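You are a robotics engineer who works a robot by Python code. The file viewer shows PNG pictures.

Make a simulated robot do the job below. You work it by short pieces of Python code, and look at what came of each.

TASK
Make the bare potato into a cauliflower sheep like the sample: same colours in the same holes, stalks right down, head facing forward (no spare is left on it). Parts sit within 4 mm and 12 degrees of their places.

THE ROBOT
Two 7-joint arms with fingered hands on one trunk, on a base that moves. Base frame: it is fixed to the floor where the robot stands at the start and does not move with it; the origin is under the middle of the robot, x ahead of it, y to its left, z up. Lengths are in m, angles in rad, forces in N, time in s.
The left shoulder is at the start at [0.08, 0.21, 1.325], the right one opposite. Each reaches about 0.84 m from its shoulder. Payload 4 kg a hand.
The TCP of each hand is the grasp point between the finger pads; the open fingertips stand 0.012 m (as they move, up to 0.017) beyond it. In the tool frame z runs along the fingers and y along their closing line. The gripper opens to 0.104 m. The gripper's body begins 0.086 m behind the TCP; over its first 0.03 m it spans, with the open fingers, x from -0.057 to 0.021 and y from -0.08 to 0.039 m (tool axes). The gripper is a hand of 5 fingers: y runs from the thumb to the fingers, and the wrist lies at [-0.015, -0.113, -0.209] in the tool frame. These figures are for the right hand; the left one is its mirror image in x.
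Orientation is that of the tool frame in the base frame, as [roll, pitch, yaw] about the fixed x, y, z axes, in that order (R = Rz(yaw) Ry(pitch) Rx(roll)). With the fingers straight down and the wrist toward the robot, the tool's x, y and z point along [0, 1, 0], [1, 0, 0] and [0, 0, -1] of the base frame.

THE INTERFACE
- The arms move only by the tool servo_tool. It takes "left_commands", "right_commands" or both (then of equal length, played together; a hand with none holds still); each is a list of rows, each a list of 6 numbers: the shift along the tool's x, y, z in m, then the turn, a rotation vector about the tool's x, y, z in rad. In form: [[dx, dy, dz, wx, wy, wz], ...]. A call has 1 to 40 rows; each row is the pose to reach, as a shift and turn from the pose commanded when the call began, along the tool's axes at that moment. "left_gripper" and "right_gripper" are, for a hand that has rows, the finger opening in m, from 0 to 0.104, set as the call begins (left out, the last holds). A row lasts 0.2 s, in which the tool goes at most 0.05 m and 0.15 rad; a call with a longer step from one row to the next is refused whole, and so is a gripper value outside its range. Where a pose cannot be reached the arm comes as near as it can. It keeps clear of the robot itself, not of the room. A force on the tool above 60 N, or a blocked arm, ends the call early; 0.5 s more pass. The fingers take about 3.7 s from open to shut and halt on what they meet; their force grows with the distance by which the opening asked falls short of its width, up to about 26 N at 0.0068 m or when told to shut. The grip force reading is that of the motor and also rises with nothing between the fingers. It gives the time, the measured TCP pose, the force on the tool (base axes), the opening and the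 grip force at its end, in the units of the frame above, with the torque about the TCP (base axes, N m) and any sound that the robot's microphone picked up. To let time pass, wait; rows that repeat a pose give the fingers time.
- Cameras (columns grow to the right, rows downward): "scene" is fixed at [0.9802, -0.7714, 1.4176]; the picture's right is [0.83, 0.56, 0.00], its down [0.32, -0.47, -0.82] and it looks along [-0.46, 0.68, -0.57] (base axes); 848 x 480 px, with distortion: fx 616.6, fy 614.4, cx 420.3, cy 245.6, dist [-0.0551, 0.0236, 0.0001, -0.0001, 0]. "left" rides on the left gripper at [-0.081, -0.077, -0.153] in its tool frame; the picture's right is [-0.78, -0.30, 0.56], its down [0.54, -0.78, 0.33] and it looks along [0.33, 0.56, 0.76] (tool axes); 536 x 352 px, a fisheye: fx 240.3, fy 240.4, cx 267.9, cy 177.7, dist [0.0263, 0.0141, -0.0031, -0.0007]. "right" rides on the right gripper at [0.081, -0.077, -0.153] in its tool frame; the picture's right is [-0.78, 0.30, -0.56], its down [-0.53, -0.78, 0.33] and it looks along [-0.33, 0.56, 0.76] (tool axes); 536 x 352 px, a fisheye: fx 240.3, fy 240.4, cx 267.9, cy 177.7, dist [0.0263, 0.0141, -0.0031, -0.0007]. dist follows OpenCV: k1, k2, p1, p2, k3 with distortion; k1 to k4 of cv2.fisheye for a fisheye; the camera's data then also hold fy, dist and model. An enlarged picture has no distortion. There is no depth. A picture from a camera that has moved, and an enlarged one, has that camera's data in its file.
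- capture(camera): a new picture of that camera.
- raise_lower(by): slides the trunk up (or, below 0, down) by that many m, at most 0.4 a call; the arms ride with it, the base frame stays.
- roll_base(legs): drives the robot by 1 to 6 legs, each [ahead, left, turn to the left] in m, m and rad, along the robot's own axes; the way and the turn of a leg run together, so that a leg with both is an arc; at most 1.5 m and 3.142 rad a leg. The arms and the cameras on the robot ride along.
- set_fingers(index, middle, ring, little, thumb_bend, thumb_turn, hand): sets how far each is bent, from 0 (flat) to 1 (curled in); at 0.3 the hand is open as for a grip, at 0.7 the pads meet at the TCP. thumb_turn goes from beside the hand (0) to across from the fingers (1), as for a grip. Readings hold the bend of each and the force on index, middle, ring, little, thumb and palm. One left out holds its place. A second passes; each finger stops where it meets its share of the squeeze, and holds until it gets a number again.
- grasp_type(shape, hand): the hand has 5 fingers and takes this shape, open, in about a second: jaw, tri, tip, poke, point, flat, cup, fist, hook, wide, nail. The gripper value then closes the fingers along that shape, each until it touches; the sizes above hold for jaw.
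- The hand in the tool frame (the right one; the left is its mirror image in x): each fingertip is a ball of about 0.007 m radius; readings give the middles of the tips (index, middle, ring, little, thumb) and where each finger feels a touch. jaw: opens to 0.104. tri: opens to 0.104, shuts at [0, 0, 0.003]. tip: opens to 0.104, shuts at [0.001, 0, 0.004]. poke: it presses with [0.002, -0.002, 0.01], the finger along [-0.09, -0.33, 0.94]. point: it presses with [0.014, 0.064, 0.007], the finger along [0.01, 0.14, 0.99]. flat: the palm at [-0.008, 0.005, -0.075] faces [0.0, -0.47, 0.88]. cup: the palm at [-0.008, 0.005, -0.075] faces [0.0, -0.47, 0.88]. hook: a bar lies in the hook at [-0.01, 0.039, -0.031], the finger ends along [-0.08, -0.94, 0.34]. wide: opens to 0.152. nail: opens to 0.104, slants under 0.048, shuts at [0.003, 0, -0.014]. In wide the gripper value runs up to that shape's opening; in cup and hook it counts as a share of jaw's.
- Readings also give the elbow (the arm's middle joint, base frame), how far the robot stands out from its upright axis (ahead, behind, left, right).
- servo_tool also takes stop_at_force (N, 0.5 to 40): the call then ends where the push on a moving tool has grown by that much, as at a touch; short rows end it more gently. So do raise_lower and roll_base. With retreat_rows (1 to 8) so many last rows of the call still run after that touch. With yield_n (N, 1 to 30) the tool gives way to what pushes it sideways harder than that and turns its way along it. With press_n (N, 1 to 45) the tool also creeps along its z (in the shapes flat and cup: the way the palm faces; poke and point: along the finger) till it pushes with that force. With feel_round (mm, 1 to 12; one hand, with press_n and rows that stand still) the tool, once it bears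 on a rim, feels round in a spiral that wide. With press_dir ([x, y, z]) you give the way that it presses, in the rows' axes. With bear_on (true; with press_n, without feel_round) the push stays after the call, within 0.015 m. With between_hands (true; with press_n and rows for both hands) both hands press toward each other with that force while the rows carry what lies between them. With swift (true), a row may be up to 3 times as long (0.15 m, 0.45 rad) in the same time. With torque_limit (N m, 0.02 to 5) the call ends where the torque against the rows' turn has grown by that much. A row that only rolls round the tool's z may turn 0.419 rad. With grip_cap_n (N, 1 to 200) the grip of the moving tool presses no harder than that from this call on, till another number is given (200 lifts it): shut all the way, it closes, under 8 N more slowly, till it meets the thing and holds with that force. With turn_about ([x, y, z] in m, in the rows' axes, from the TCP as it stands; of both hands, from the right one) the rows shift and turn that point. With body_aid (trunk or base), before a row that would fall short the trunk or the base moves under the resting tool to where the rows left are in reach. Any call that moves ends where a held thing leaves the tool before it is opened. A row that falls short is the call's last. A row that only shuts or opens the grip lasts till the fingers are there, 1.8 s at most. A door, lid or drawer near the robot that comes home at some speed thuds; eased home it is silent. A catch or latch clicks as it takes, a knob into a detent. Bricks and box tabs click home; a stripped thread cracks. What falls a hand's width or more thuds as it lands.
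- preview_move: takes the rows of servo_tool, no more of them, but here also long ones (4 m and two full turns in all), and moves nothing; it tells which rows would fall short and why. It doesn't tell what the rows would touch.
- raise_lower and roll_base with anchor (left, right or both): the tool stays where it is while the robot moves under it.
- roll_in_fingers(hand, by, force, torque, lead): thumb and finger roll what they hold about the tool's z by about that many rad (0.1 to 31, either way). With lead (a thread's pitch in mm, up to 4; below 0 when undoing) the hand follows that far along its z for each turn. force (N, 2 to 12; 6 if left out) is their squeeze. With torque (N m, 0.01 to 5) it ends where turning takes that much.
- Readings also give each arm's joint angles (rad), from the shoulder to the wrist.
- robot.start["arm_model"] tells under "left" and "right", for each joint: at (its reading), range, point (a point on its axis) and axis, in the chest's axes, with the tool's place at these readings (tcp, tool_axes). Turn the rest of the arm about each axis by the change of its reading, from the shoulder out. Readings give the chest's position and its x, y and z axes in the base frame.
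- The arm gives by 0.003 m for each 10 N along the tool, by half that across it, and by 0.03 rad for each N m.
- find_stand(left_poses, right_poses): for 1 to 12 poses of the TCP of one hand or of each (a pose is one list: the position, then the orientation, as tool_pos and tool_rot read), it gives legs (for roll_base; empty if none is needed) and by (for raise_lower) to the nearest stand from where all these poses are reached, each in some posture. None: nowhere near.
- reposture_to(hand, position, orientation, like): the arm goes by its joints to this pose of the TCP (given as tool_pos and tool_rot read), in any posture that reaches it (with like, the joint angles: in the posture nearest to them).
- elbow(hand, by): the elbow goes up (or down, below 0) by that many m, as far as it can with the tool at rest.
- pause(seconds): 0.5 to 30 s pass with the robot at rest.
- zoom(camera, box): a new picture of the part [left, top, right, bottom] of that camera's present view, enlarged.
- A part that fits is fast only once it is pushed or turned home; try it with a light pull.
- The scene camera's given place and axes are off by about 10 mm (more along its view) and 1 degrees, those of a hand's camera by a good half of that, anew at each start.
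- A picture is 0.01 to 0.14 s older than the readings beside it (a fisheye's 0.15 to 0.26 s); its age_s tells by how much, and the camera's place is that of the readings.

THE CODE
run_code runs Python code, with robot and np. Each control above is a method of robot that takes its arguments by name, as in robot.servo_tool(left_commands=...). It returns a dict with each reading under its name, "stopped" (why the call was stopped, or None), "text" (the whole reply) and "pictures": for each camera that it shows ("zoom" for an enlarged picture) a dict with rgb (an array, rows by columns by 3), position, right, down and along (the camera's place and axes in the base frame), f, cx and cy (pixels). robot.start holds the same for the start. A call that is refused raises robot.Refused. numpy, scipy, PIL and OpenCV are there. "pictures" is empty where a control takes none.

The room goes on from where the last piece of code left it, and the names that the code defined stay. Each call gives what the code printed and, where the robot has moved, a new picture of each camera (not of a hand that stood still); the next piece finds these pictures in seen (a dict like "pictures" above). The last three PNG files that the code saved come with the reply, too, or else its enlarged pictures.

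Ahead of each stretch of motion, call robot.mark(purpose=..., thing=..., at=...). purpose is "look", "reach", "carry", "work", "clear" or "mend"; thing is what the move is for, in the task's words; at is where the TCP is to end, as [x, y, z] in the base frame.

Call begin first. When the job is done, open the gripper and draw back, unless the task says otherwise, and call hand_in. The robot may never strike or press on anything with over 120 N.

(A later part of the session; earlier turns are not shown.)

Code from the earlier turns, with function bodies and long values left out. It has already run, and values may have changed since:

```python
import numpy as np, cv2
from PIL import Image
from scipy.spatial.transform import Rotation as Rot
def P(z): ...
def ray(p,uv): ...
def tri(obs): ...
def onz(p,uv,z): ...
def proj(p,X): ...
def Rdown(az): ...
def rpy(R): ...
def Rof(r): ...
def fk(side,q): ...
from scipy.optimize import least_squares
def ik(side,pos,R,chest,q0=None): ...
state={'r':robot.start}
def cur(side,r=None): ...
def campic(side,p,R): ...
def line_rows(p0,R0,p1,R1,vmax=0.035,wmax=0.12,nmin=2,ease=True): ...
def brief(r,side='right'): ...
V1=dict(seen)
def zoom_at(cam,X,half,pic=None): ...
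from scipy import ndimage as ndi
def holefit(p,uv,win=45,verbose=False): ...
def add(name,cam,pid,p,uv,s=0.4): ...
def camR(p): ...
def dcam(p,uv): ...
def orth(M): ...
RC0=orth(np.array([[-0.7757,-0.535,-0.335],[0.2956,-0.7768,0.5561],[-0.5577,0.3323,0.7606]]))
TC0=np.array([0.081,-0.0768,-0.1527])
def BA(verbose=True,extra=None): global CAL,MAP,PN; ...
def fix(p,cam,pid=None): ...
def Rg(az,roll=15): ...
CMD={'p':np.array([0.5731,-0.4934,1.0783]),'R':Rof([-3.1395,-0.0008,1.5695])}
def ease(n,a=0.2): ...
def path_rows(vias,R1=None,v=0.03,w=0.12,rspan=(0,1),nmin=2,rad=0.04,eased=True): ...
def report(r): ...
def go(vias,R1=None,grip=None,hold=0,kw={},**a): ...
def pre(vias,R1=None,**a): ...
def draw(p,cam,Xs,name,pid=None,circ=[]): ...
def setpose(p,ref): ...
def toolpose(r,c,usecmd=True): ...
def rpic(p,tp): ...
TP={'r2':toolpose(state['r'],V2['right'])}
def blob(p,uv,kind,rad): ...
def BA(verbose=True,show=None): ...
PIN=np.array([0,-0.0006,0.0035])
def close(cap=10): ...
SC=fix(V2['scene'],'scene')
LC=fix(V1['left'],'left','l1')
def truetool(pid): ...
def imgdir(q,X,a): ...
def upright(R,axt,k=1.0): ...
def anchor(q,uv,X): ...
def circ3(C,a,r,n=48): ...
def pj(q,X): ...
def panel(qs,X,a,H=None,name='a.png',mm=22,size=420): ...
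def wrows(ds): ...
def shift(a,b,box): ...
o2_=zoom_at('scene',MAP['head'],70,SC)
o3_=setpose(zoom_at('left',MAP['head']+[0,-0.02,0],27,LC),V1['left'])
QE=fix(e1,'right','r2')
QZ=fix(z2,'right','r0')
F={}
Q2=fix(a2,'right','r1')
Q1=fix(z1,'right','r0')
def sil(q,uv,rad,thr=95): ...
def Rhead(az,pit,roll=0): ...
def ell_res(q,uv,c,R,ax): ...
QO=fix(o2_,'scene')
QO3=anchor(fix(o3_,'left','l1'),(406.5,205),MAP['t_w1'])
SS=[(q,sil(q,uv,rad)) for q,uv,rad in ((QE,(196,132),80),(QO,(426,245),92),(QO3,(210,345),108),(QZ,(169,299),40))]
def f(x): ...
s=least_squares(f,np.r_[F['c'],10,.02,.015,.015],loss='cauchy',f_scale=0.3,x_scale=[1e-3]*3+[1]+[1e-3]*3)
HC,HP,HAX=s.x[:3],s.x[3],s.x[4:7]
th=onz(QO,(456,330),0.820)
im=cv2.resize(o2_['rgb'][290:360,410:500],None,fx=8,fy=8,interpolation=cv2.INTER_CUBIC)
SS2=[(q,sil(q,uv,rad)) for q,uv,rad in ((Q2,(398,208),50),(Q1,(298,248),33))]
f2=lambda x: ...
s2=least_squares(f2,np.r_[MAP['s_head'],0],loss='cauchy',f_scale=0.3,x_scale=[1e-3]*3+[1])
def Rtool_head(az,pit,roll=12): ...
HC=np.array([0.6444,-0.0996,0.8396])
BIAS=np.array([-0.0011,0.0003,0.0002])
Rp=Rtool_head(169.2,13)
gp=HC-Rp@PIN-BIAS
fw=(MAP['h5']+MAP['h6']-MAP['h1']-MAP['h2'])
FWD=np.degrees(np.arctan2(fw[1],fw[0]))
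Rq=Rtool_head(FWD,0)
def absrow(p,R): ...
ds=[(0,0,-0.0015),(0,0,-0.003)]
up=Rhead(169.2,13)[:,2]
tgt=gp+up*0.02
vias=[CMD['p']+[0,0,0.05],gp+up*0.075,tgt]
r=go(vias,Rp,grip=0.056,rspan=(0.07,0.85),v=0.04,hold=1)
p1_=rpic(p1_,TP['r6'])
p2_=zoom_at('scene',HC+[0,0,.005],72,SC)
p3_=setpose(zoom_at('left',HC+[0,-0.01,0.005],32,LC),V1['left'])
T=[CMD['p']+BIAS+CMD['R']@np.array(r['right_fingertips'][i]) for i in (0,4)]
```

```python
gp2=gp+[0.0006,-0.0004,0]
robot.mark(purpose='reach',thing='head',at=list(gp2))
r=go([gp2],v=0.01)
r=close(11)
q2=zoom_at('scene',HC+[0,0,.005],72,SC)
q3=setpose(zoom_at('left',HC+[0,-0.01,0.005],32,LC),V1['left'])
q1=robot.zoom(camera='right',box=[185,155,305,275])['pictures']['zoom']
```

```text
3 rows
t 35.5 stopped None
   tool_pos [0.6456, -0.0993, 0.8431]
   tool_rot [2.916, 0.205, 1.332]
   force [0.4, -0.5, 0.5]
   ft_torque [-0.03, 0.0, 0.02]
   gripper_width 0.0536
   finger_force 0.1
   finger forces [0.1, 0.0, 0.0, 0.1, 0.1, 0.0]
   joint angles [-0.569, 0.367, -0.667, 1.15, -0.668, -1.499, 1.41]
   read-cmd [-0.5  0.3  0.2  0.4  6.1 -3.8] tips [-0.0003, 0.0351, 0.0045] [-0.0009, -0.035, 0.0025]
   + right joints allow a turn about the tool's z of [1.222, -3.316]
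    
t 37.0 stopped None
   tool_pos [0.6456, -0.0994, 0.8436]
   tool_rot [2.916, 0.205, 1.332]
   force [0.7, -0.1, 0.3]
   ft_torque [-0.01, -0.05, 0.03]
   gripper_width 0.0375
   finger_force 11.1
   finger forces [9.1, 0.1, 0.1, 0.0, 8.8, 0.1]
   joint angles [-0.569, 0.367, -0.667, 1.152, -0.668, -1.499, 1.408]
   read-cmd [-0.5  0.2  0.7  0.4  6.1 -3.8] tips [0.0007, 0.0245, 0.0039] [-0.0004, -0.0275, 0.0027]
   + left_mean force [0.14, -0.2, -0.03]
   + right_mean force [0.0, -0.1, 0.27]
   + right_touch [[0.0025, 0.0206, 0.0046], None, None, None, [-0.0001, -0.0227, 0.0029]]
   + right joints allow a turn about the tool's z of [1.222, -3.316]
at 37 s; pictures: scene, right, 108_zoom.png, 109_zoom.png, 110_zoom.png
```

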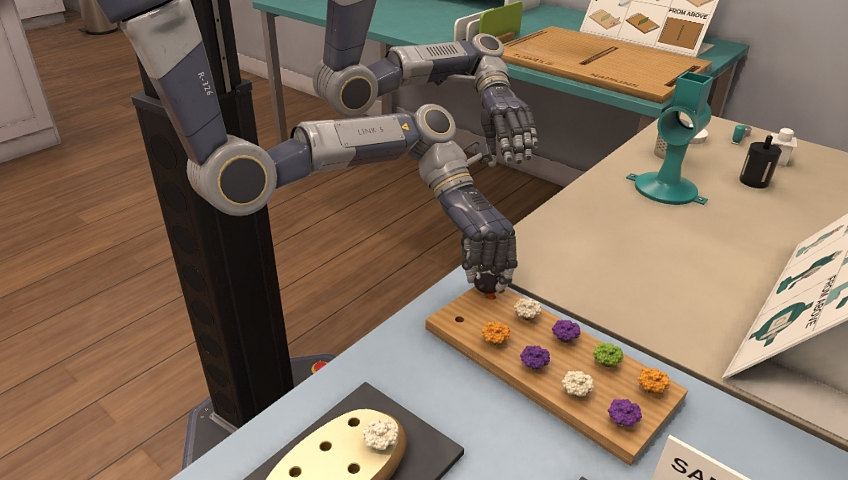

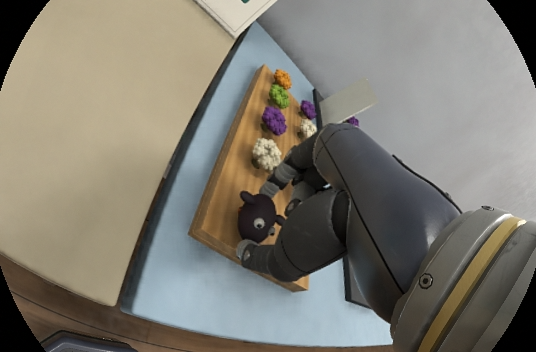

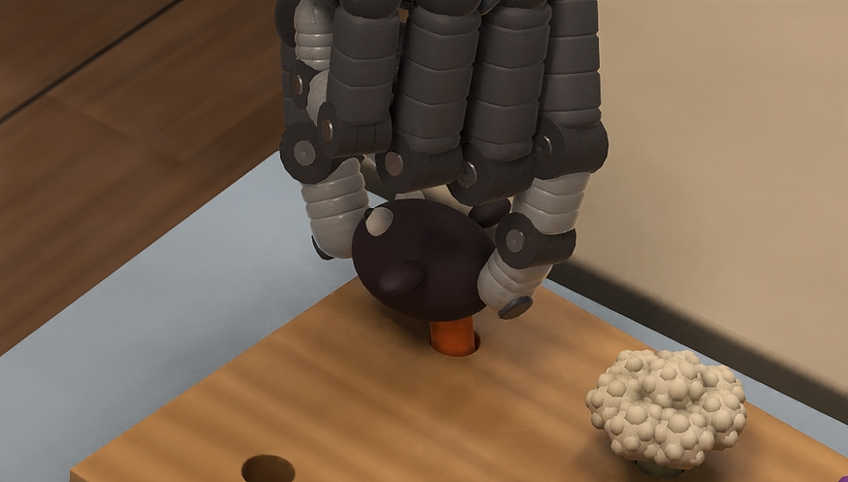

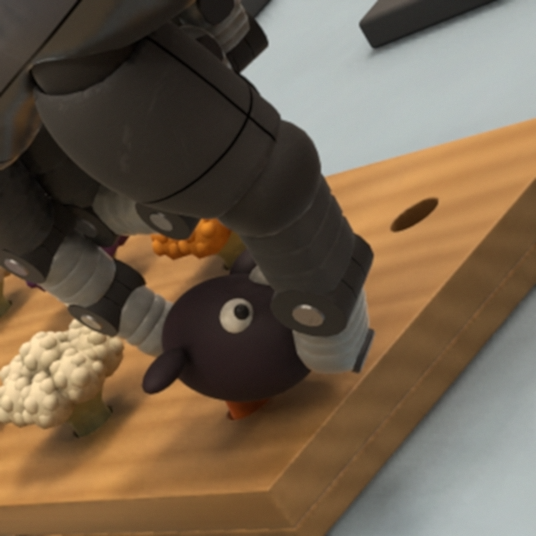

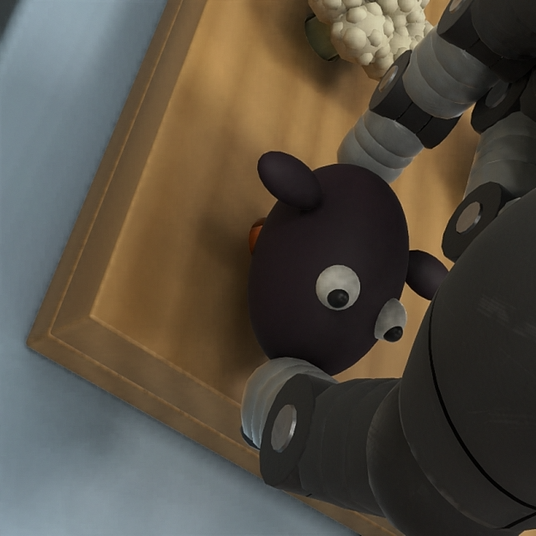

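```python
TP['r7']=toolpose(state['r'],q1);q1=rpic(q1,TP['r7'])
Rh=Rhead(169.2,13);tip_h=HC+Rh@np.array([-0.0063,0,-0.031])
p,R=TP['r7'];tipTH=R.T@(tip_h-p);print(tipTH)
tgt=MAP['h7']+[0,0,0.017]-Rq@tipTH-BIAS
vias=[CMD['p']+up*0.075,tgt+[0,0,0.03],tgt]
robot.mark(purpose='carry',thing='head',at=list(tgt-[0,0,0.031]))
if pre(vias,Rq,rspan=(0.06,0.93),v=0.033):
    r=go(vias,Rq,rspan=(0.06,0.93),v=0.033,hold=2)
    X=MAP['h7']+[0,0,0.03]
    s2_=zoom_at('scene',X,72,SC)
    s3_=setpose(zoom_at('left',X,22,LC),V1['left'])
    s1_=robot.zoom(camera='right',box=[180,150,300,270])['pictures']['zoom']
```

```text
cam-cmd [-0.6  0.6  0.6  2.1  5.8 -1.9]
[0.0066 0.0044 0.0337]
23 every row is in reach
right fingertips at the last pose, as now bent (base frame): [[0.659, -0.522, 0.896], [0.653, -0.551, 0.953], [0.667, -0.555, 0.964], [0.677, -0.556, 0.972], [0.654, -0.574, 0.897]]
25 rows
t 43.0 stopped None
   tool_pos [0.6562, -0.5455, 0.9001]
   tool_rot [3.138, 0.211, 3.027]
   force [0.6, 0.1, 0.2]
   ft_torque [0.01, -0.01, 0.04]
   gripper_width 0.0364
   finger_force 11.0
   finger forces [10.0, 0.1, 0.0, 0.0, 9.9, 0.0]
   joint angles [0.588, 0.548, 0.281, 1.138, 0.497, -1.932, -2.224]
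   read-cmd [-1.4  2.2  1.1  3.3 -1.9 -3.7] tips [0.0003, 0.0254, 0.0039] [-0.0004, -0.0275, 0.0027]
   + left_mean force [-0.1, 0.11, 0.27]
   + right_mean force [0.25, -0.26, -0.32]
   + right_touch [[0.0002, 0.0209, 0.0034], None, None, None, [-0.0012, -0.0225, 0.0044]]
   + right joints allow a turn about the tool's z of [5.585, -1.745]
at 43 s; pictures: scene, right, 114_zoom.png, 115_zoom.png, 116_zoom.png
```

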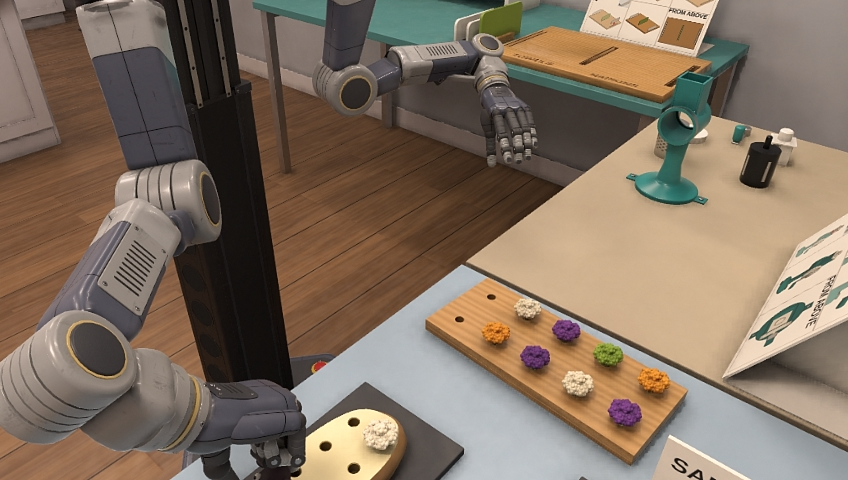

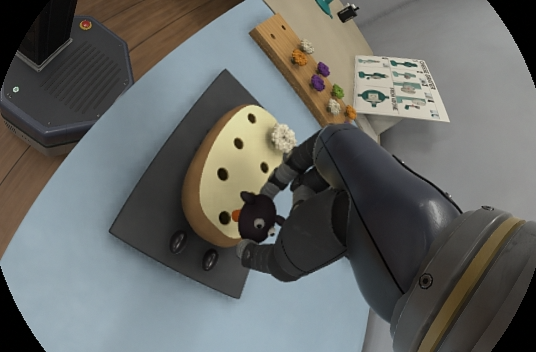

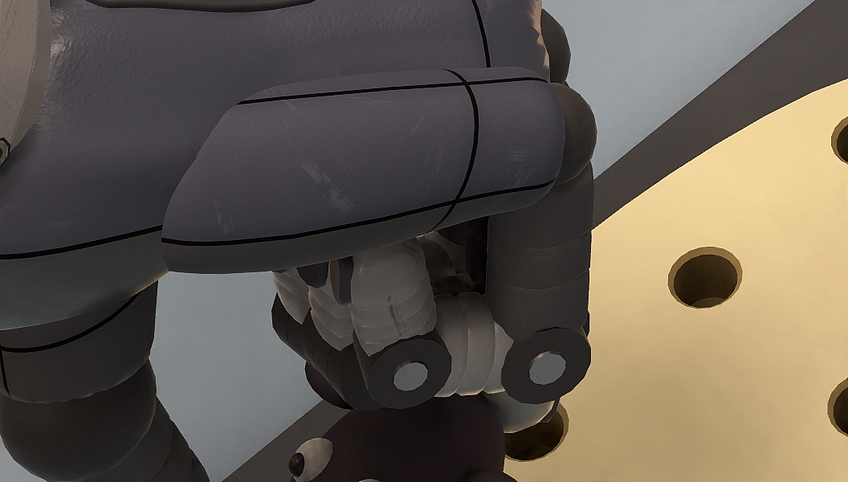

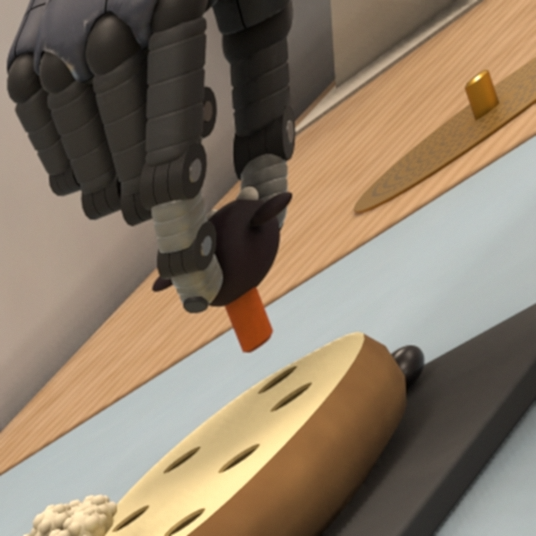

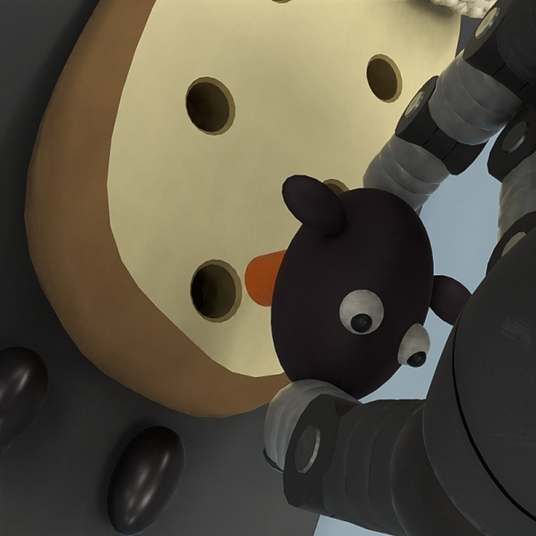

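```python
def pnp(p,cam,obs,pid=None,st=0.001,sr=0.002):
    base=np.zeros(6) if pid is None else PN[pid]
    def f(n):
        q=fix(p,cam,base+n);return np.r_[np.concatenate([np.cross(MAP[k]-q['position'],ray(q,uv)[1])/1.5e-4 for k,uv in obs.items()]),n[:3]/st,n[3:]/sr]
    s=least_squares(f,np.zeros(6),x_scale=1e-3);print('pnp',cam,(s.x*1000).round(1),'res',np.abs(s.fun[:-6]).max()*0.15);return fix(p,cam,base+s.x),base+s.x
TP['r8']=toolpose(state['r'],s1_);s1_=rpic(s1_,TP['r8'])
qr,PN['r8']=pnp(s1_,'right',dict(h7=(216,290.5),h5=holefit(s1_,(210,105),40),h4=holefit(s1_,(384,77),30)))
ql,_=pnp(s3_,'left',dict(h7=(278,379),h5=(291,397),h3=(240,458),h6=(182,460)),'l1')
H=MAP['h7']
Xt,e=tri([(qr,(265,281)),(ql,(258,342))]);print('tip-hole',(Xt-H)*1000,e)
LOC={k:Rh.T@(v-HC) for k,v in F.items()};print({k:(v*1000).round(1) for k,v in LOC.items()})
ob=[(qr,'eyeR',(362,311)),(qr,'eyeL',(414,346)),(qr,'earR',(314,204)),(qr,'c',(352,293)),(ql,'earR',(272,209))]
sr=sil(qr,(352,293),115)
def fh(x):
    R=Rhead(*x[3:6]);c=x[:3];tip=c+R@np.array([x[6],0,x[7]])
    res=[np.cross(c+R@LOC[k]-q['position'],ray(q,uv)[1])/5e-4 for q,k,uv in ob]
    res+=[(tip-Xt)/3e-4,[(x[6]+0.0063)/7e-4,(x[7]+0.031)/1e-3],[(imgdir(ql,tip,R[:,2])+111.7)/1.5,(imgdir(qr,tip,R[:,2])+14)/3]]
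    return np.concatenate(res)
s=least_squares(fh,np.r_[Xt+[0,-.006,.031],FWD,0,0,-0.0063,-0.031],x_scale=[1e-3]*3+[1]*3+[1e-3]*2);print(s.x,np.abs(s.fun).max())
hx=s.x;axh=Rhead(*hx[3:6])[:,2];print(axh,imgdir(ql,Xt,[0,0,1]),imgdir(qr,Xt,[0,0,1]))
panel([qr,ql],Xt,axh,H,'a.png',mm=22,size=500)
```

```text
cam-cmd [-2.6  1.5  1.4  2.1 -0.5 -2.4]
pnp right [-0.2 -1.4  0.1 -0.  -0.4 -1.1] res 0.0945883730908148
pnp left [ 0.3 -0.1  0.2  0.3 -0.7 -0.8] res 0.195099188237291
tip-hole [ 1.019   0.9322 16.119 ] [np.float64(4.671646834705676e-05), np.float64(4.671646834720013e-05)]
{'eyeR': array([ 8.8, -6.5, 12.1]), 'eyeL': array([ 8.7,  6.7, 12. ]), 'earR': array([ -7.3, -18.9,   6. ]), 'earL': array([-7.1, 19.2,  6.5]), 'c': array([ 0.3, -0. , -0.2])}
[  0.6573  -0.5484   0.8956 -92.6268  -0.7823   1.4851  -0.0067  -0.0315] 0.6721578289234399
[-0.0253  0.0148  0.9996] -112.34311386301479 -9.57037726456741
at 43 s; pictures: a.png
```

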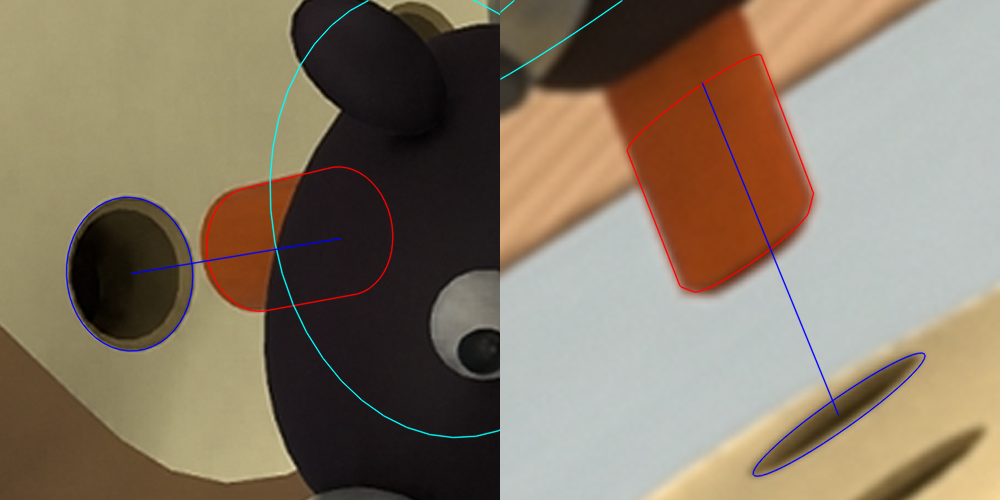

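```python
def insert(thing,tip,axis,H,dyaw=0,over=0.0018,k=1.0):
    a=np.array(axis,float);a/=np.linalg.norm(a);w=np.cross(a,[0,0,1])
    Rc=Rot.from_rotvec([0,0,np.radians(dyaw)])*Rot.from_rotvec(w*k);wv=Rc.as_rotvec()
    lever=CMD['p']+BIAS-tip;h0=tip[2]-H[2];rows=[]
    hs=np.r_[np.linspace(h0,0.003,4)[1:],-0.001,-0.006,-0.011,-0.014,-0.014-over]
    for i,h in enumerate(hs):
        s=min(1,(i+1)/2.5);Rs=Rot.from_rotvec(wv*s).as_matrix()
        d=np.r_[(H-tip)[:2]*s,h-h0]+Rs@lever-lever
        rows.append(list(map(float,np.r_[CMD['R'].T@d,CMD['R'].T@wv*s])))
    robot.mark(purpose='carry',thing=thing,at=list(CMD['p']+d))
    r=robot.servo_tool(right_commands=rows,stop_at_force=6)
    CMD['p']=CMD['p']+d;CMD['R']=Rs@CMD['R'];report(r);return r
r=insert('head',Xt-[0,0,0.0003],axh,H,dyaw=FWD-hx[3])
t3_=setpose(zoom_at('left',H+[0,0,0.015],22,LC),V1['left'])
t1_=robot.zoom(camera='right',box=[180,150,300,270])['pictures']['zoom']
```

```text
t 45.0 stopped None
   tool_pos [0.6565, -0.5489, 0.8698]
   tool_rot [3.135, 0.182, 2.969]
   force [-0.2, -1.2, 2.7]
   ft_torque [0.03, 0.02, 0.03]
   gripper_width 0.0367
   finger_force 11.2
   finger forces [9.9, 0.1, 0.1, 0.0, 10.6, 0.0]
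   joint angles [0.595, 0.536, 0.288, 1.056, 0.483, -1.841, -2.217]
   read-cmd [-0.6  0.2  2.4 -5.3  1.6  3.2] tips [0.0003, 0.0254, 0.0039] [-0.0004, -0.0275, 0.0027]
   + right_touch [[0.0007, 0.02, 0.0045], None, None, None, [-0.0013, -0.0219, 0.0026]]
   + right joints allow a turn about the tool's z of [5.236, -1.222]
at 45 s; pictures: scene, right, 119_zoom.png, 120_zoom.png
```

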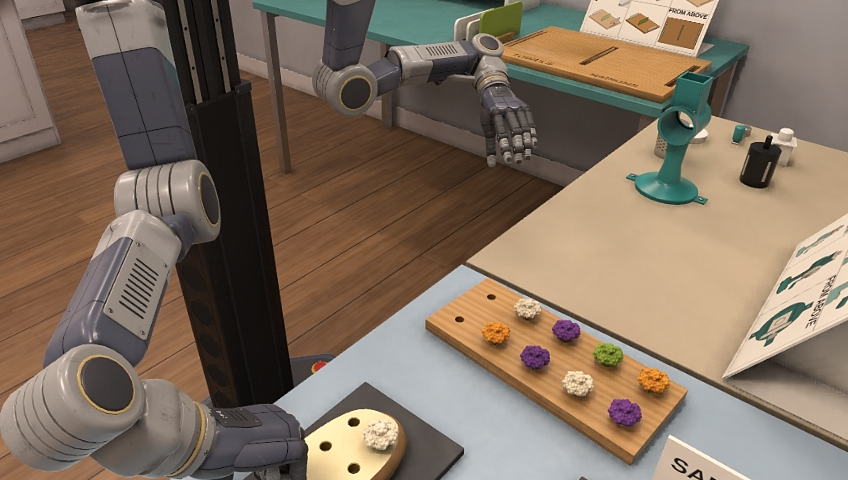

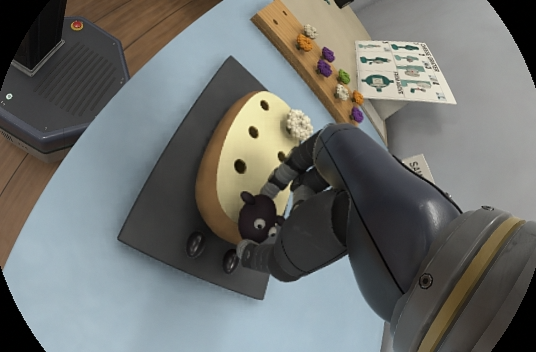

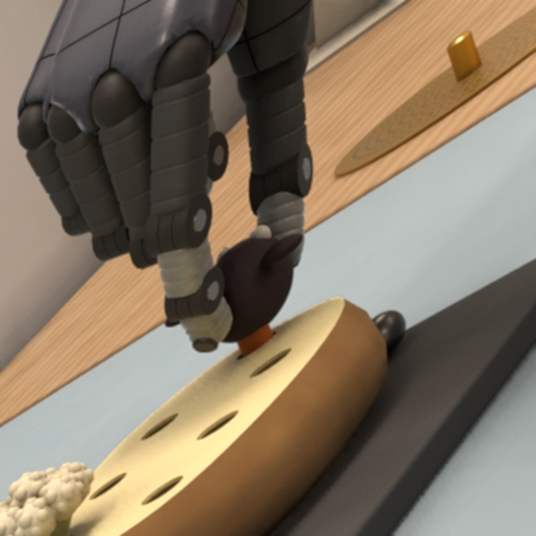

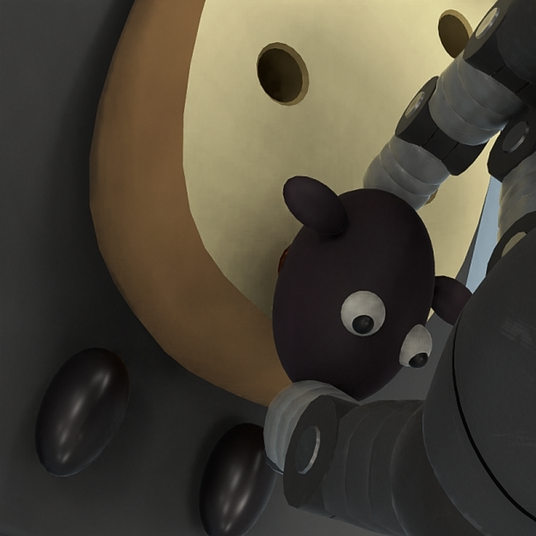

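```python
def release(thing,w):
    robot.mark(purpose='clear',thing=thing,at=list(CMD['p']+[0,0,0.05]))
    r=robot.servo_tool(right_commands=[[0]*6],right_gripper=w);report(r);return r
BIAS=np.array([-0.0012,0.0005,0.0004])
PIN=np.array([0.0002,-0.0009,0.0035])
def fetch(key,thing,az=25):
    R=Rg(az);c=MAP[key].copy();c[2]=0.8373;g=c-R@PIN-BIAS
    vias=[CMD['p']+[0,0,0.06],g+[0,0,0.085],g]
    if not pre(vias,R,rspan=(0.1,0.85),v=0.036): return None
    robot.mark(purpose='reach',thing=thing,at=list(g))
    return go(vias,R,grip=0.048,rspan=(0.1,0.85),v=0.036,rad=0.05)
print(tri([(Q2,(88,300)),(Q1,(113,309))]),tri([(Q2,(207,25)),(Q1,(252,135))]))
r=release('head',0.048)
r=fetch('w2','white floret')
u1=robot.zoom(camera='right',box=[200,165,300,265])['pictures']['zoom']
u2=zoom_at('scene',MAP['w2'],72,SC)
u3=setpose(zoom_at('left',MAP['h7']+[0,0,0.015],22,LC),V1['left'])
```

```text
(array([ 0.9558, -0.3331,  0.811 ]), [np.float64(3.964281384832062e-05), np.float64(3.964281384850449e-05)]) (array([ 0.9495, -0.3324,  0.9515]), [np.float64(2.910179608219088e-05), np.float64(2.9101796082051342e-05)])
t 46.3 stopped None
   tool_pos [0.656, -0.5481, 0.8686]
   tool_rot [3.133, 0.182, 2.969]
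   force [0.1, -0.5, -0.7]
   ft_torque [0.02, -0.01, -0.01]
   gripper_width 0.0474
   finger_force 0.0
   finger forces [0.1, 0.0, 0.0, 0.0, 0.1, 0.1]
   joint angles [0.595, 0.536, 0.288, 1.054, 0.483, -1.84, -2.218]
   read-cmd [-1.1  1.   1.2 -3.3  1.3  3.5] tips [0.0001, 0.0309, 0.0045] [-0.0001, -0.0315, 0.0034]
   + left_mean force [-0.25, 0.23, 0.01]
   + right_mean force [0.02, -0.17, 0.93]
   + right joints allow a turn about the tool's z of [5.236, -1.222]
    
20 every row is in reach
right fingertips at the last pose, as now bent (base frame): [[0.863, -0.196, 0.837], [0.83, -0.206, 0.891], [0.832, -0.219, 0.904], [0.837, -0.228, 0.913], [0.806, -0.222, 0.838]]
20 rows
t 51.5 stopped None
   tool_pos [0.8357, -0.2073, 0.8406]
   tool_rot [-3.138, 0.26, 2.009]
   force [0.3, 0.9, 0.4]
   ft_torque [0.04, 0.01, 0.01]
   gripper_width 0.0474
   finger_force 0.0
   finger forces [0.1, 0.0, 0.0, 0.0, 0.1, 0.0]
   joint angles [-0.367, 0.545, 0.08, 0.929, -0.213, -0.801, -0.148]
   read-cmd [-0.6  1.2  0.3  0.2  3.9  0.9] tips [0.0009, 0.0312, 0.0032] [-0.0001, -0.0315, 0.0034]
   + right joints allow a turn about the tool's z of [1.222, -1.222]
at 52 s; pictures: scene, right, 125_zoom.png, 126_zoom.png, 127_zoom.png
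```

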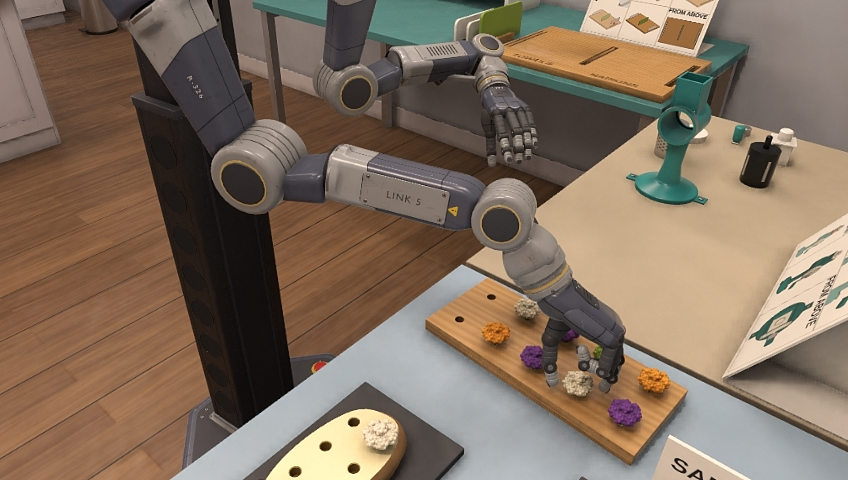

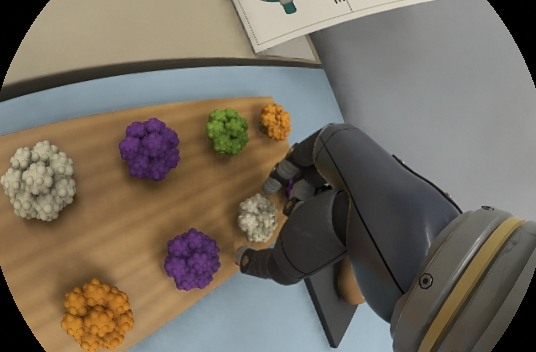

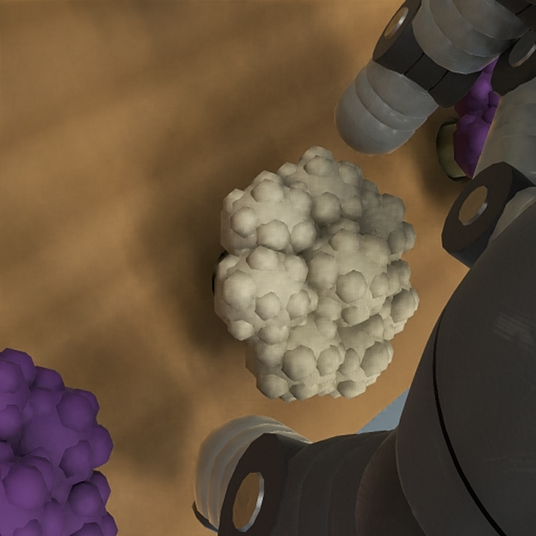

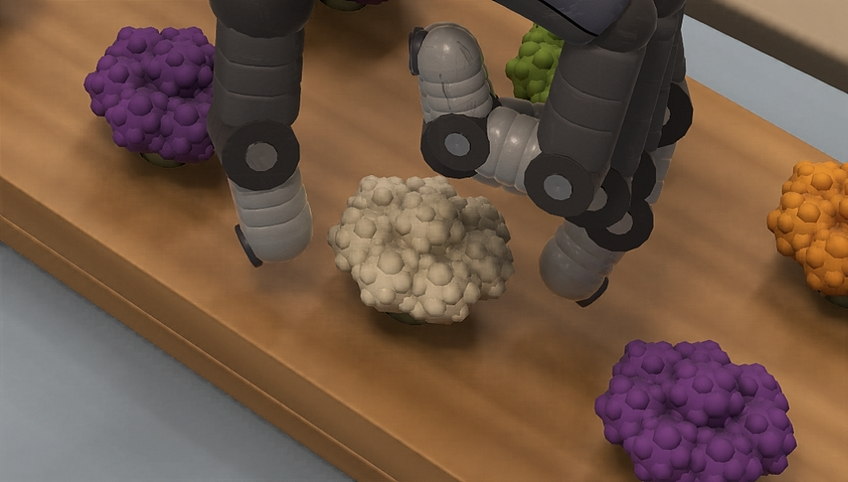

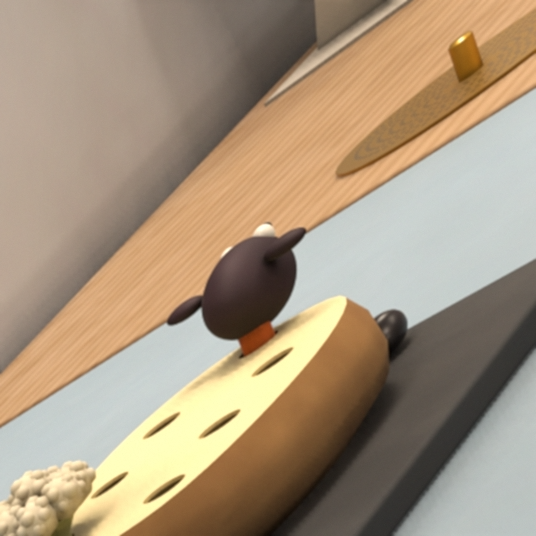

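```python
TIPF=PIN+Rg(0).T@np.array([0,0,-0.0276])
def carry(thing,hk,az):
    R=Rg(az);tgt=MAP[hk]+[0,0,0.017]-R@TIPF-BIAS
    vias=[np.r_[CMD['p'][:2],0.928],np.r_[tgt[:2],0.932],tgt]
    if not pre(vias,R,rspan=(0.1,0.85),v=0.034): return None
    robot.mark(purpose='carry',thing=thing,at=list(tgt-[0,0,0.031]))
    return go(vias,R,rspan=(0.1,0.85),v=0.034,hold=2,rad=0.05)
def look(hk):
    X=MAP[hk]+[0,0,0.02]
    a=robot.zoom(camera='right',box=[180,160,290,270])['pictures']['zoom'];tp=toolpose(state['r'],a);a=rpic(a,tp)
    b=zoom_at('scene',X,72,SC)
    c=setpose(zoom_at('left',X,22,LC),V1['left'])
    for q in (fix(a,'right'),fix(b,'scene'),fix(c,'left','l1')): print('pred hole',proj(q,MAP[hk]).round(1),'tip',proj(q,MAP[hk]+[0,0,0.017]).round(1))
    return a,b,c
r=close(12)
if 0.029<r['right_gripper_width']<0.037:
    r=carry('white floret','h6',-8);L=look('h6')
```

```text
t 53.0 stopped None
   tool_pos [0.8357, -0.2074, 0.8406]
   tool_rot [-3.138, 0.262, 2.009]
   force [0.7, 0.2, 0.4]
   ft_torque [0.0, -0.03, 0.02]
   gripper_width 0.0339
   finger_force 11.4
   finger forces [10.7, 0.0, 0.1, 0.0, 10.8, 0.0]
   joint angles [-0.365, 0.545, 0.08, 0.929, -0.213, -0.801, -0.148]
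   read-cmd [-0.6  1.1  0.3 -1.7  3.1  0.9] tips [0.0003, 0.0217, 0.0045] [-0.0003, -0.0254, 0.0033]
   + left_mean force [0.06, 0.07, -0.02]
   + right_mean force [0.1, -0.03, 0.1]
   + right_touch [[-0.0006, 0.018, 0.0042], None, None, None, [0.0019, -0.02, 0.0032]]
   + right joints allow a turn about the tool's z of [1.222, -1.222]
    
18 every row is in reach
right fingertips at the last pose, as now bent (base frame): [[0.705, -0.512, 0.892], [0.68, -0.501, 0.949], [0.675, -0.515, 0.962], [0.673, -0.524, 0.97], [0.659, -0.505, 0.893]]
20 rows
t 57.2 stopped None
   tool_pos [0.6838, -0.5082, 0.8976]
   tool_rot [3.141, 0.263, 1.432]
   force [0.1, -0.1, -0.7]
   ft_torque [0.01, -0.01, -0.03]
   gripper_width 0.0333
   finger_force 11.7
   finger forces [10.3, 0.1, 0.1, 0.1, 10.3, 0.0]
   joint angles [-0.038, 0.08, 0.389, 1.698, -0.112, -1.084, -0.293]
   read-cmd [-1.4  0.4  2.1 -1.3 -0.4  1. ] tips [0.0003, 0.0217, 0.0045] [-0.0007, -0.0238, 0.0029]
   + left_mean force [0.1, 0.07, -0.1]
   + right_mean force [-0.11, -0.07, -0.17]
   + right_touch [[0.0007, 0.0188, 0.0038], None, None, None, [0.001, -0.0184, 0.002]]
   + right joints allow a turn about the tool's z of [3.142, -3.316]
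    
cam-cmd [-0.8  0.2  1.6  1.2 -1.4 -0.6]
pred hole [221.3 288. ] tip [276.6 282.7]
pred hole [436.7 569.2] tip [429.  510.9]
pred hole [273.7 348.6] tip [253.9 303.9]
at 57 s; pictures: scene, right, 132_zoom.png, 133_zoom.png, 134_zoom.png
```

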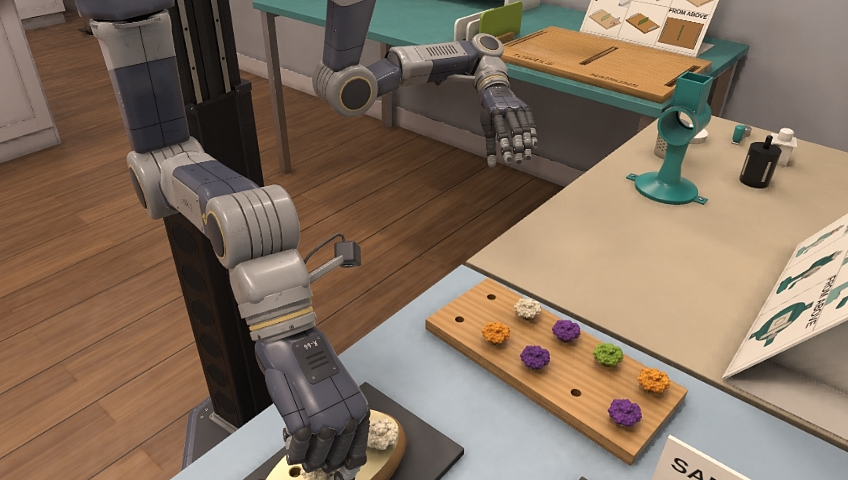

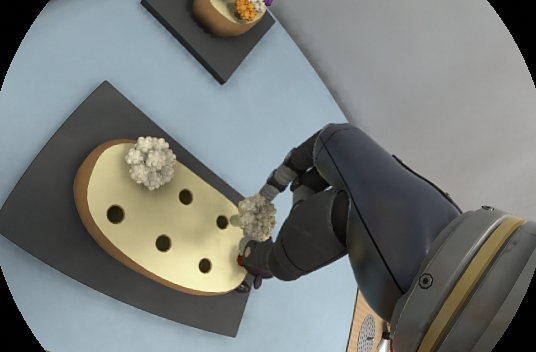

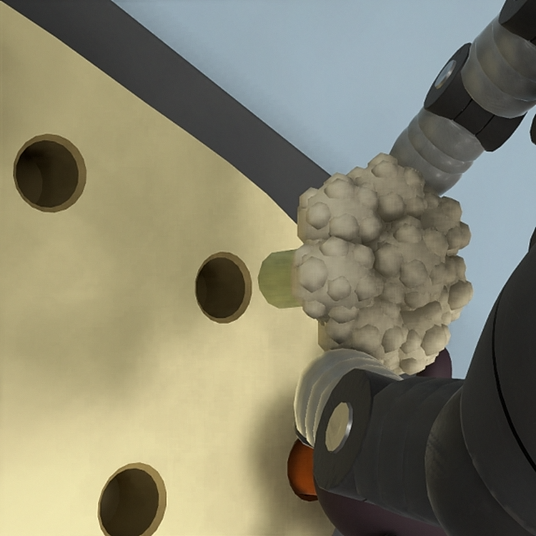

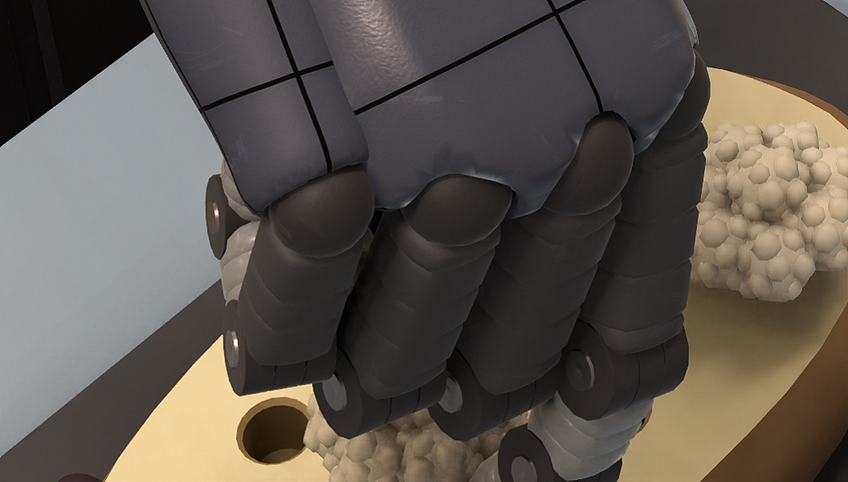

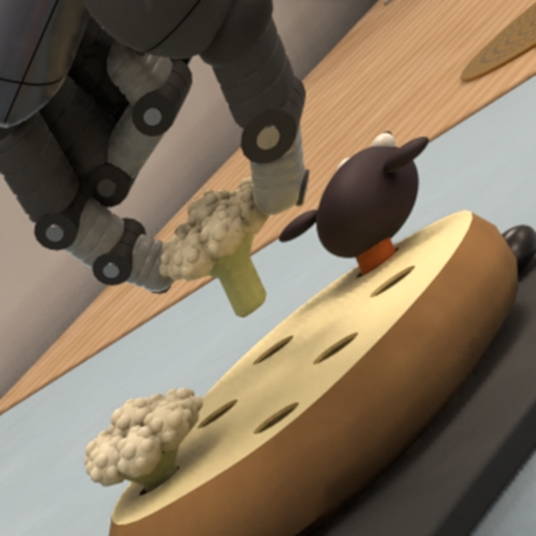

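```python
def measure(L,hk,rh,lh,tips,cents,sh=None):
    qr,_=pnp(L[0],'right',rh);ql,_=pnp(L[2],'left',lh,'l1');qs_=fix(L[1],'scene')
    if sh: qs_=anchor(qs_,sh,MAP[hk])
    Q=[qr,qs_,ql];H=MAP[hk]
    Xt,e=tri([(q,t) for q,t in zip(Q,tips) if t]);print('tip-hole',((Xt-H)*1000).round(2),(np.array(e)*1000).round(2))
    C,e=tri([(q,t) for q,t in zip(Q,cents) if t]);print('axis',((C-Xt)*1000).round(2),(np.array(e)*1000).round(2))
    Rt=camR(qr)@Rot.from_rotvec(CAL['right'][3:]).as_matrix().T@RC0.T;pt=qr['position']-Rt@(TC0+RC0@CAL['right'][:3])
    print('true-cmd',((pt-CMD['p'])*1000).round(1),'centre in tool',(Rt.T@(C-pt)*1000).round(1),'tip in tool',(Rt.T@(Xt-pt)*1000).round(1))
    a=(C-Xt)/np.linalg.norm(C-Xt);panel([q for q,t in zip(Q,tips) if t],Xt,a,H,'a.png',mm=26,size=450)
    return Xt,a,H
M=measure(L,'h6',dict(h6=(223,287.5),h4=holefit(L[0],(50,173),48)),dict(h6=(273.5,349),h3=(336.5,348),h5=(393,281),h1=(277,417.5)),[(280,280),None,(251,307)],[(383,270),None,(213,229)])
```

```text
pnp right [-0.2  0.2 -0.1  0.2  0.2  0. ] res 0.010534482980523174
pnp left [ 0.4  0.2  0.3 -0.   0.3 -0.5] res 0.10619152231947095
tip-hole [ 0.93 -0.24 16.79] [0.37 0.37]
axis [-0.66  2.39 29.85] [0.85 0.85]
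true-cmd [-0.9  0.5  1.1] centre in tool [ 1.9 -1.2  1.6] tip in tool [ 7.5 -0.2 31.1]
at 57 s; pictures: a.png
```

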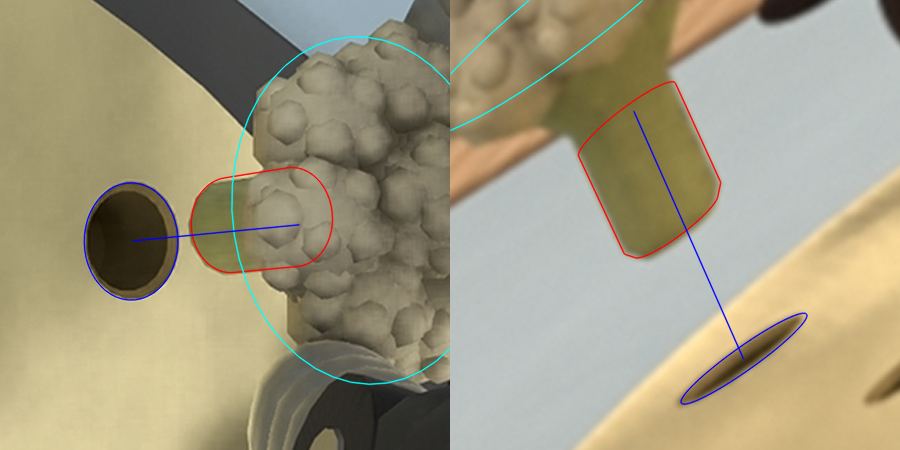

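```python
def axis_from(tip_tool_mm): 
    a=CMD['R']@(np.array([0.0,-0.8,4.0])-np.array(tip_tool_mm));return a/np.linalg.norm(a)
a=axis_from([7.5,-0.2,31.1]);print(a)
r=insert('white floret',M[0]-[0,0,0.0002],a,M[2])
v3=setpose(zoom_at('left',M[2]+[0,0,0.015],22,LC),V1['left'])
v1=robot.zoom(camera='right',box=[180,160,290,270])['pictures']['zoom']
```

```text
[-0.0223 -0.0051  0.9997]
t 59.1 stopped None
   tool_pos [0.6848, -0.5079, 0.8668]
   tool_rot [-3.118, 0.274, 1.434]
   force [-0.1, 0.6, 4.4]
   ft_torque [0.0, -0.01, -0.01]
   gripper_width 0.0334
   finger_force 11.8
   finger forces [10.6, 0.1, 0.0, 0.0, 10.7, 0.1]
   joint angles [-0.044, 0.072, 0.382, 1.606, -0.14, -1.007, -0.267]
   read-cmd [-0.2  0.3  3.7 -3.8  1.9 -3.4] tips [0.0003, 0.0217, 0.0045] [-0.0007, -0.0238, 0.0029]
   + right_touch [[-0.0002, 0.0185, 0.0028], None, None, None, [0.0005, -0.0192, 0.0023]]
   + right joints allow a turn about the tool's z of [2.967, -2.967]
at 59 s; pictures: scene, right, 137_zoom.png, 138_zoom.png
```

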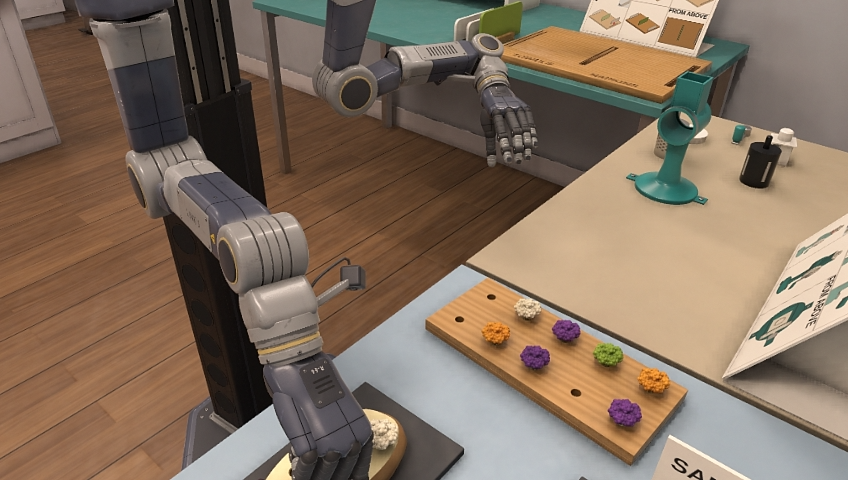

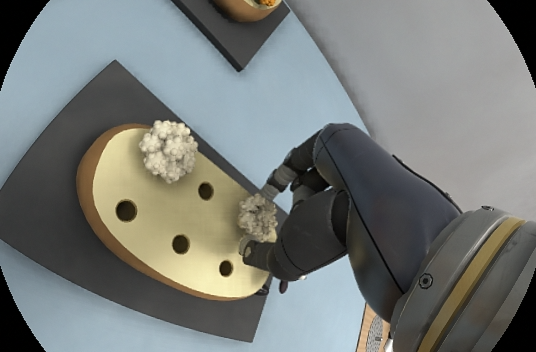

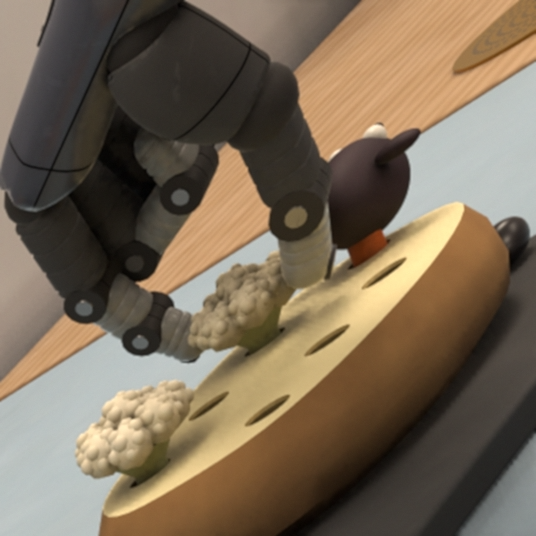

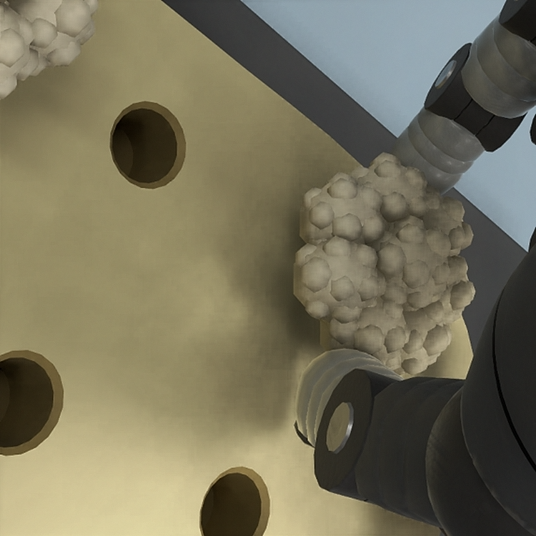

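```python
r=release('white floret',0.041)
r=fetch('p1','purple floret',az=32)
u1=robot.zoom(camera='right',box=[200,165,300,265])['pictures']['zoom']
u3=setpose(zoom_at('left',MAP['h6']+[0,0,0.015],22,LC),V1['left'])
```

```text
t 61.2 stopped None
   tool_pos [0.6845, -0.5083, 0.8669]
   tool_rot [-3.117, 0.273, 1.436]
   force [-0.3, 0.7, -0.4]
   ft_torque [0.03, 0.0, 0.01]
   gripper_width 0.0409
   finger_force 0.0
   finger forces [0.0, 0.0, 0.0, 0.0, 0.0, 0.1]
   joint angles [-0.044, 0.073, 0.382, 1.609, -0.138, -1.012, -0.269]
   read-cmd [-0.5 -0.1  3.8 -2.7  2.8 -1.6] tips [0.001, 0.0263, 0.0044] [0.0004, -0.0272, 0.0034]
   + left_mean force [0.1, 0.12, -0.11]
   + right_mean force [-0.19, 0.1, -0.14]
   + right joints allow a turn about the tool's z of [2.967, -3.142]
    
18 every row is in reach
right fingertips at the last pose, as now bent (base frame): [[0.794, -0.183, 0.837], [0.764, -0.193, 0.892], [0.769, -0.207, 0.905], [0.773, -0.215, 0.914], [0.747, -0.211, 0.838]]
17 rows
t 65.0 stopped None
   tool_pos [0.7716, -0.1963, 0.8402]
   tool_rot [-3.139, 0.262, 2.128]
   force [0.6, 0.2, -0.1]
   ft_torque [0.0, -0.01, -0.02]
   gripper_width 0.0471
   finger_force 0.0
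   finger forces [0.0, 0.1, 0.0, 0.0, 0.1, 0.0]
   joint angles [-0.387, 0.332, 0.026, 1.218, -0.12, -0.867, -0.243]
   read-cmd [-0.5  0.2 -0.1 -1.5  2.  -2. ] tips [-0.0002, 0.0305, 0.0048] [0.0002, -0.0318, 0.0027]
   + right joints allow a turn about the tool's z of [1.92, -1.745]
at 65 s; pictures: scene, right, 143_zoom.png, 144_zoom.png
```

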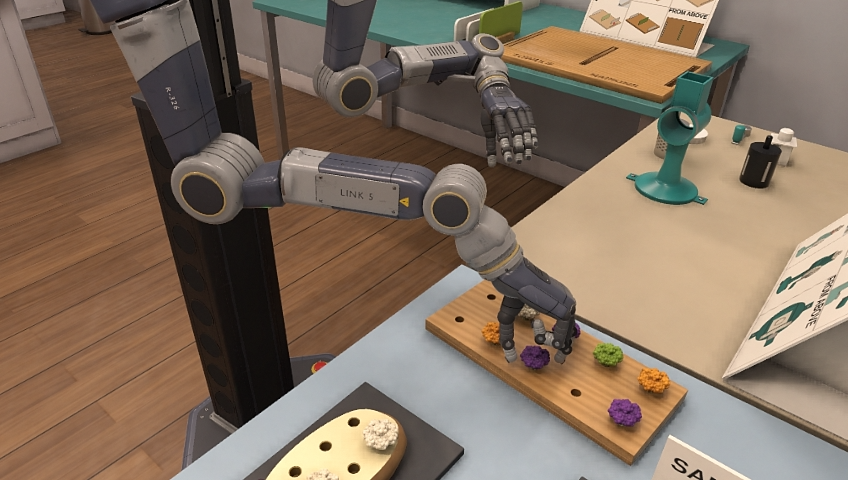

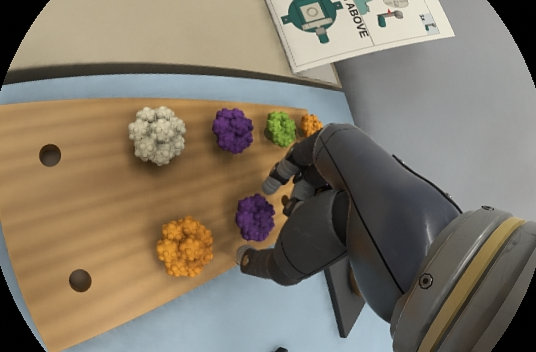

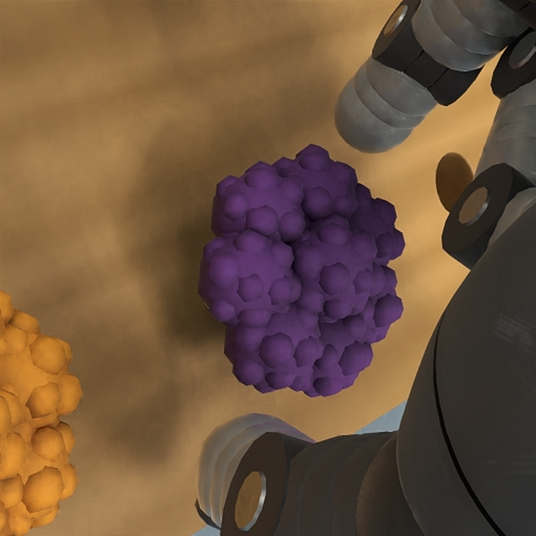

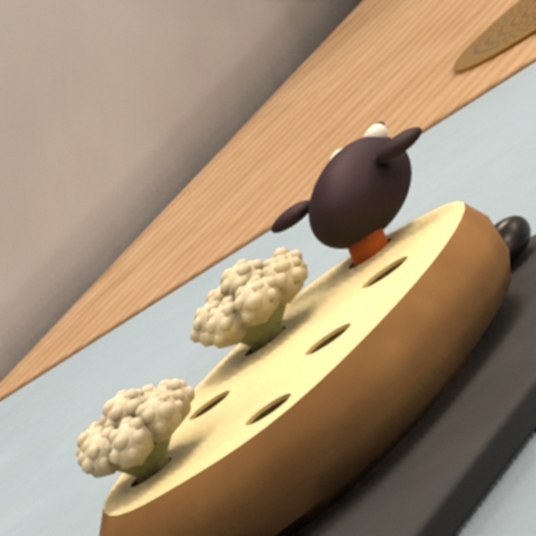

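```python
def check_pick(key):
    r=state['r'];u2=zoom_at('scene',MAP[key],72,SC)
    T=[CMD['p']+BIAS+CMD['R']@np.array(r['right_fingertips'][i]) for i in (0,4)]
    draw(u2,'scene',[MAP[key],(T[0]+T[1])/2],'b.png',circ=[(t,0.007) for t in T]+[(MAP[key],0.019)])
    u3=setpose(zoom_at('left',MAP[key],24,LC),V1['left'])
    draw(u3,'left',[MAP[key],(T[0]+T[1])/2],'c.png','l1',circ=[(t,0.007) for t in T]+[(MAP[key],0.019)])
    print(u2['age_s'],u3['age_s'])
check_pick('p1')
```

```text
0.027 0.205
at 65 s; pictures: b.png, c.png
```

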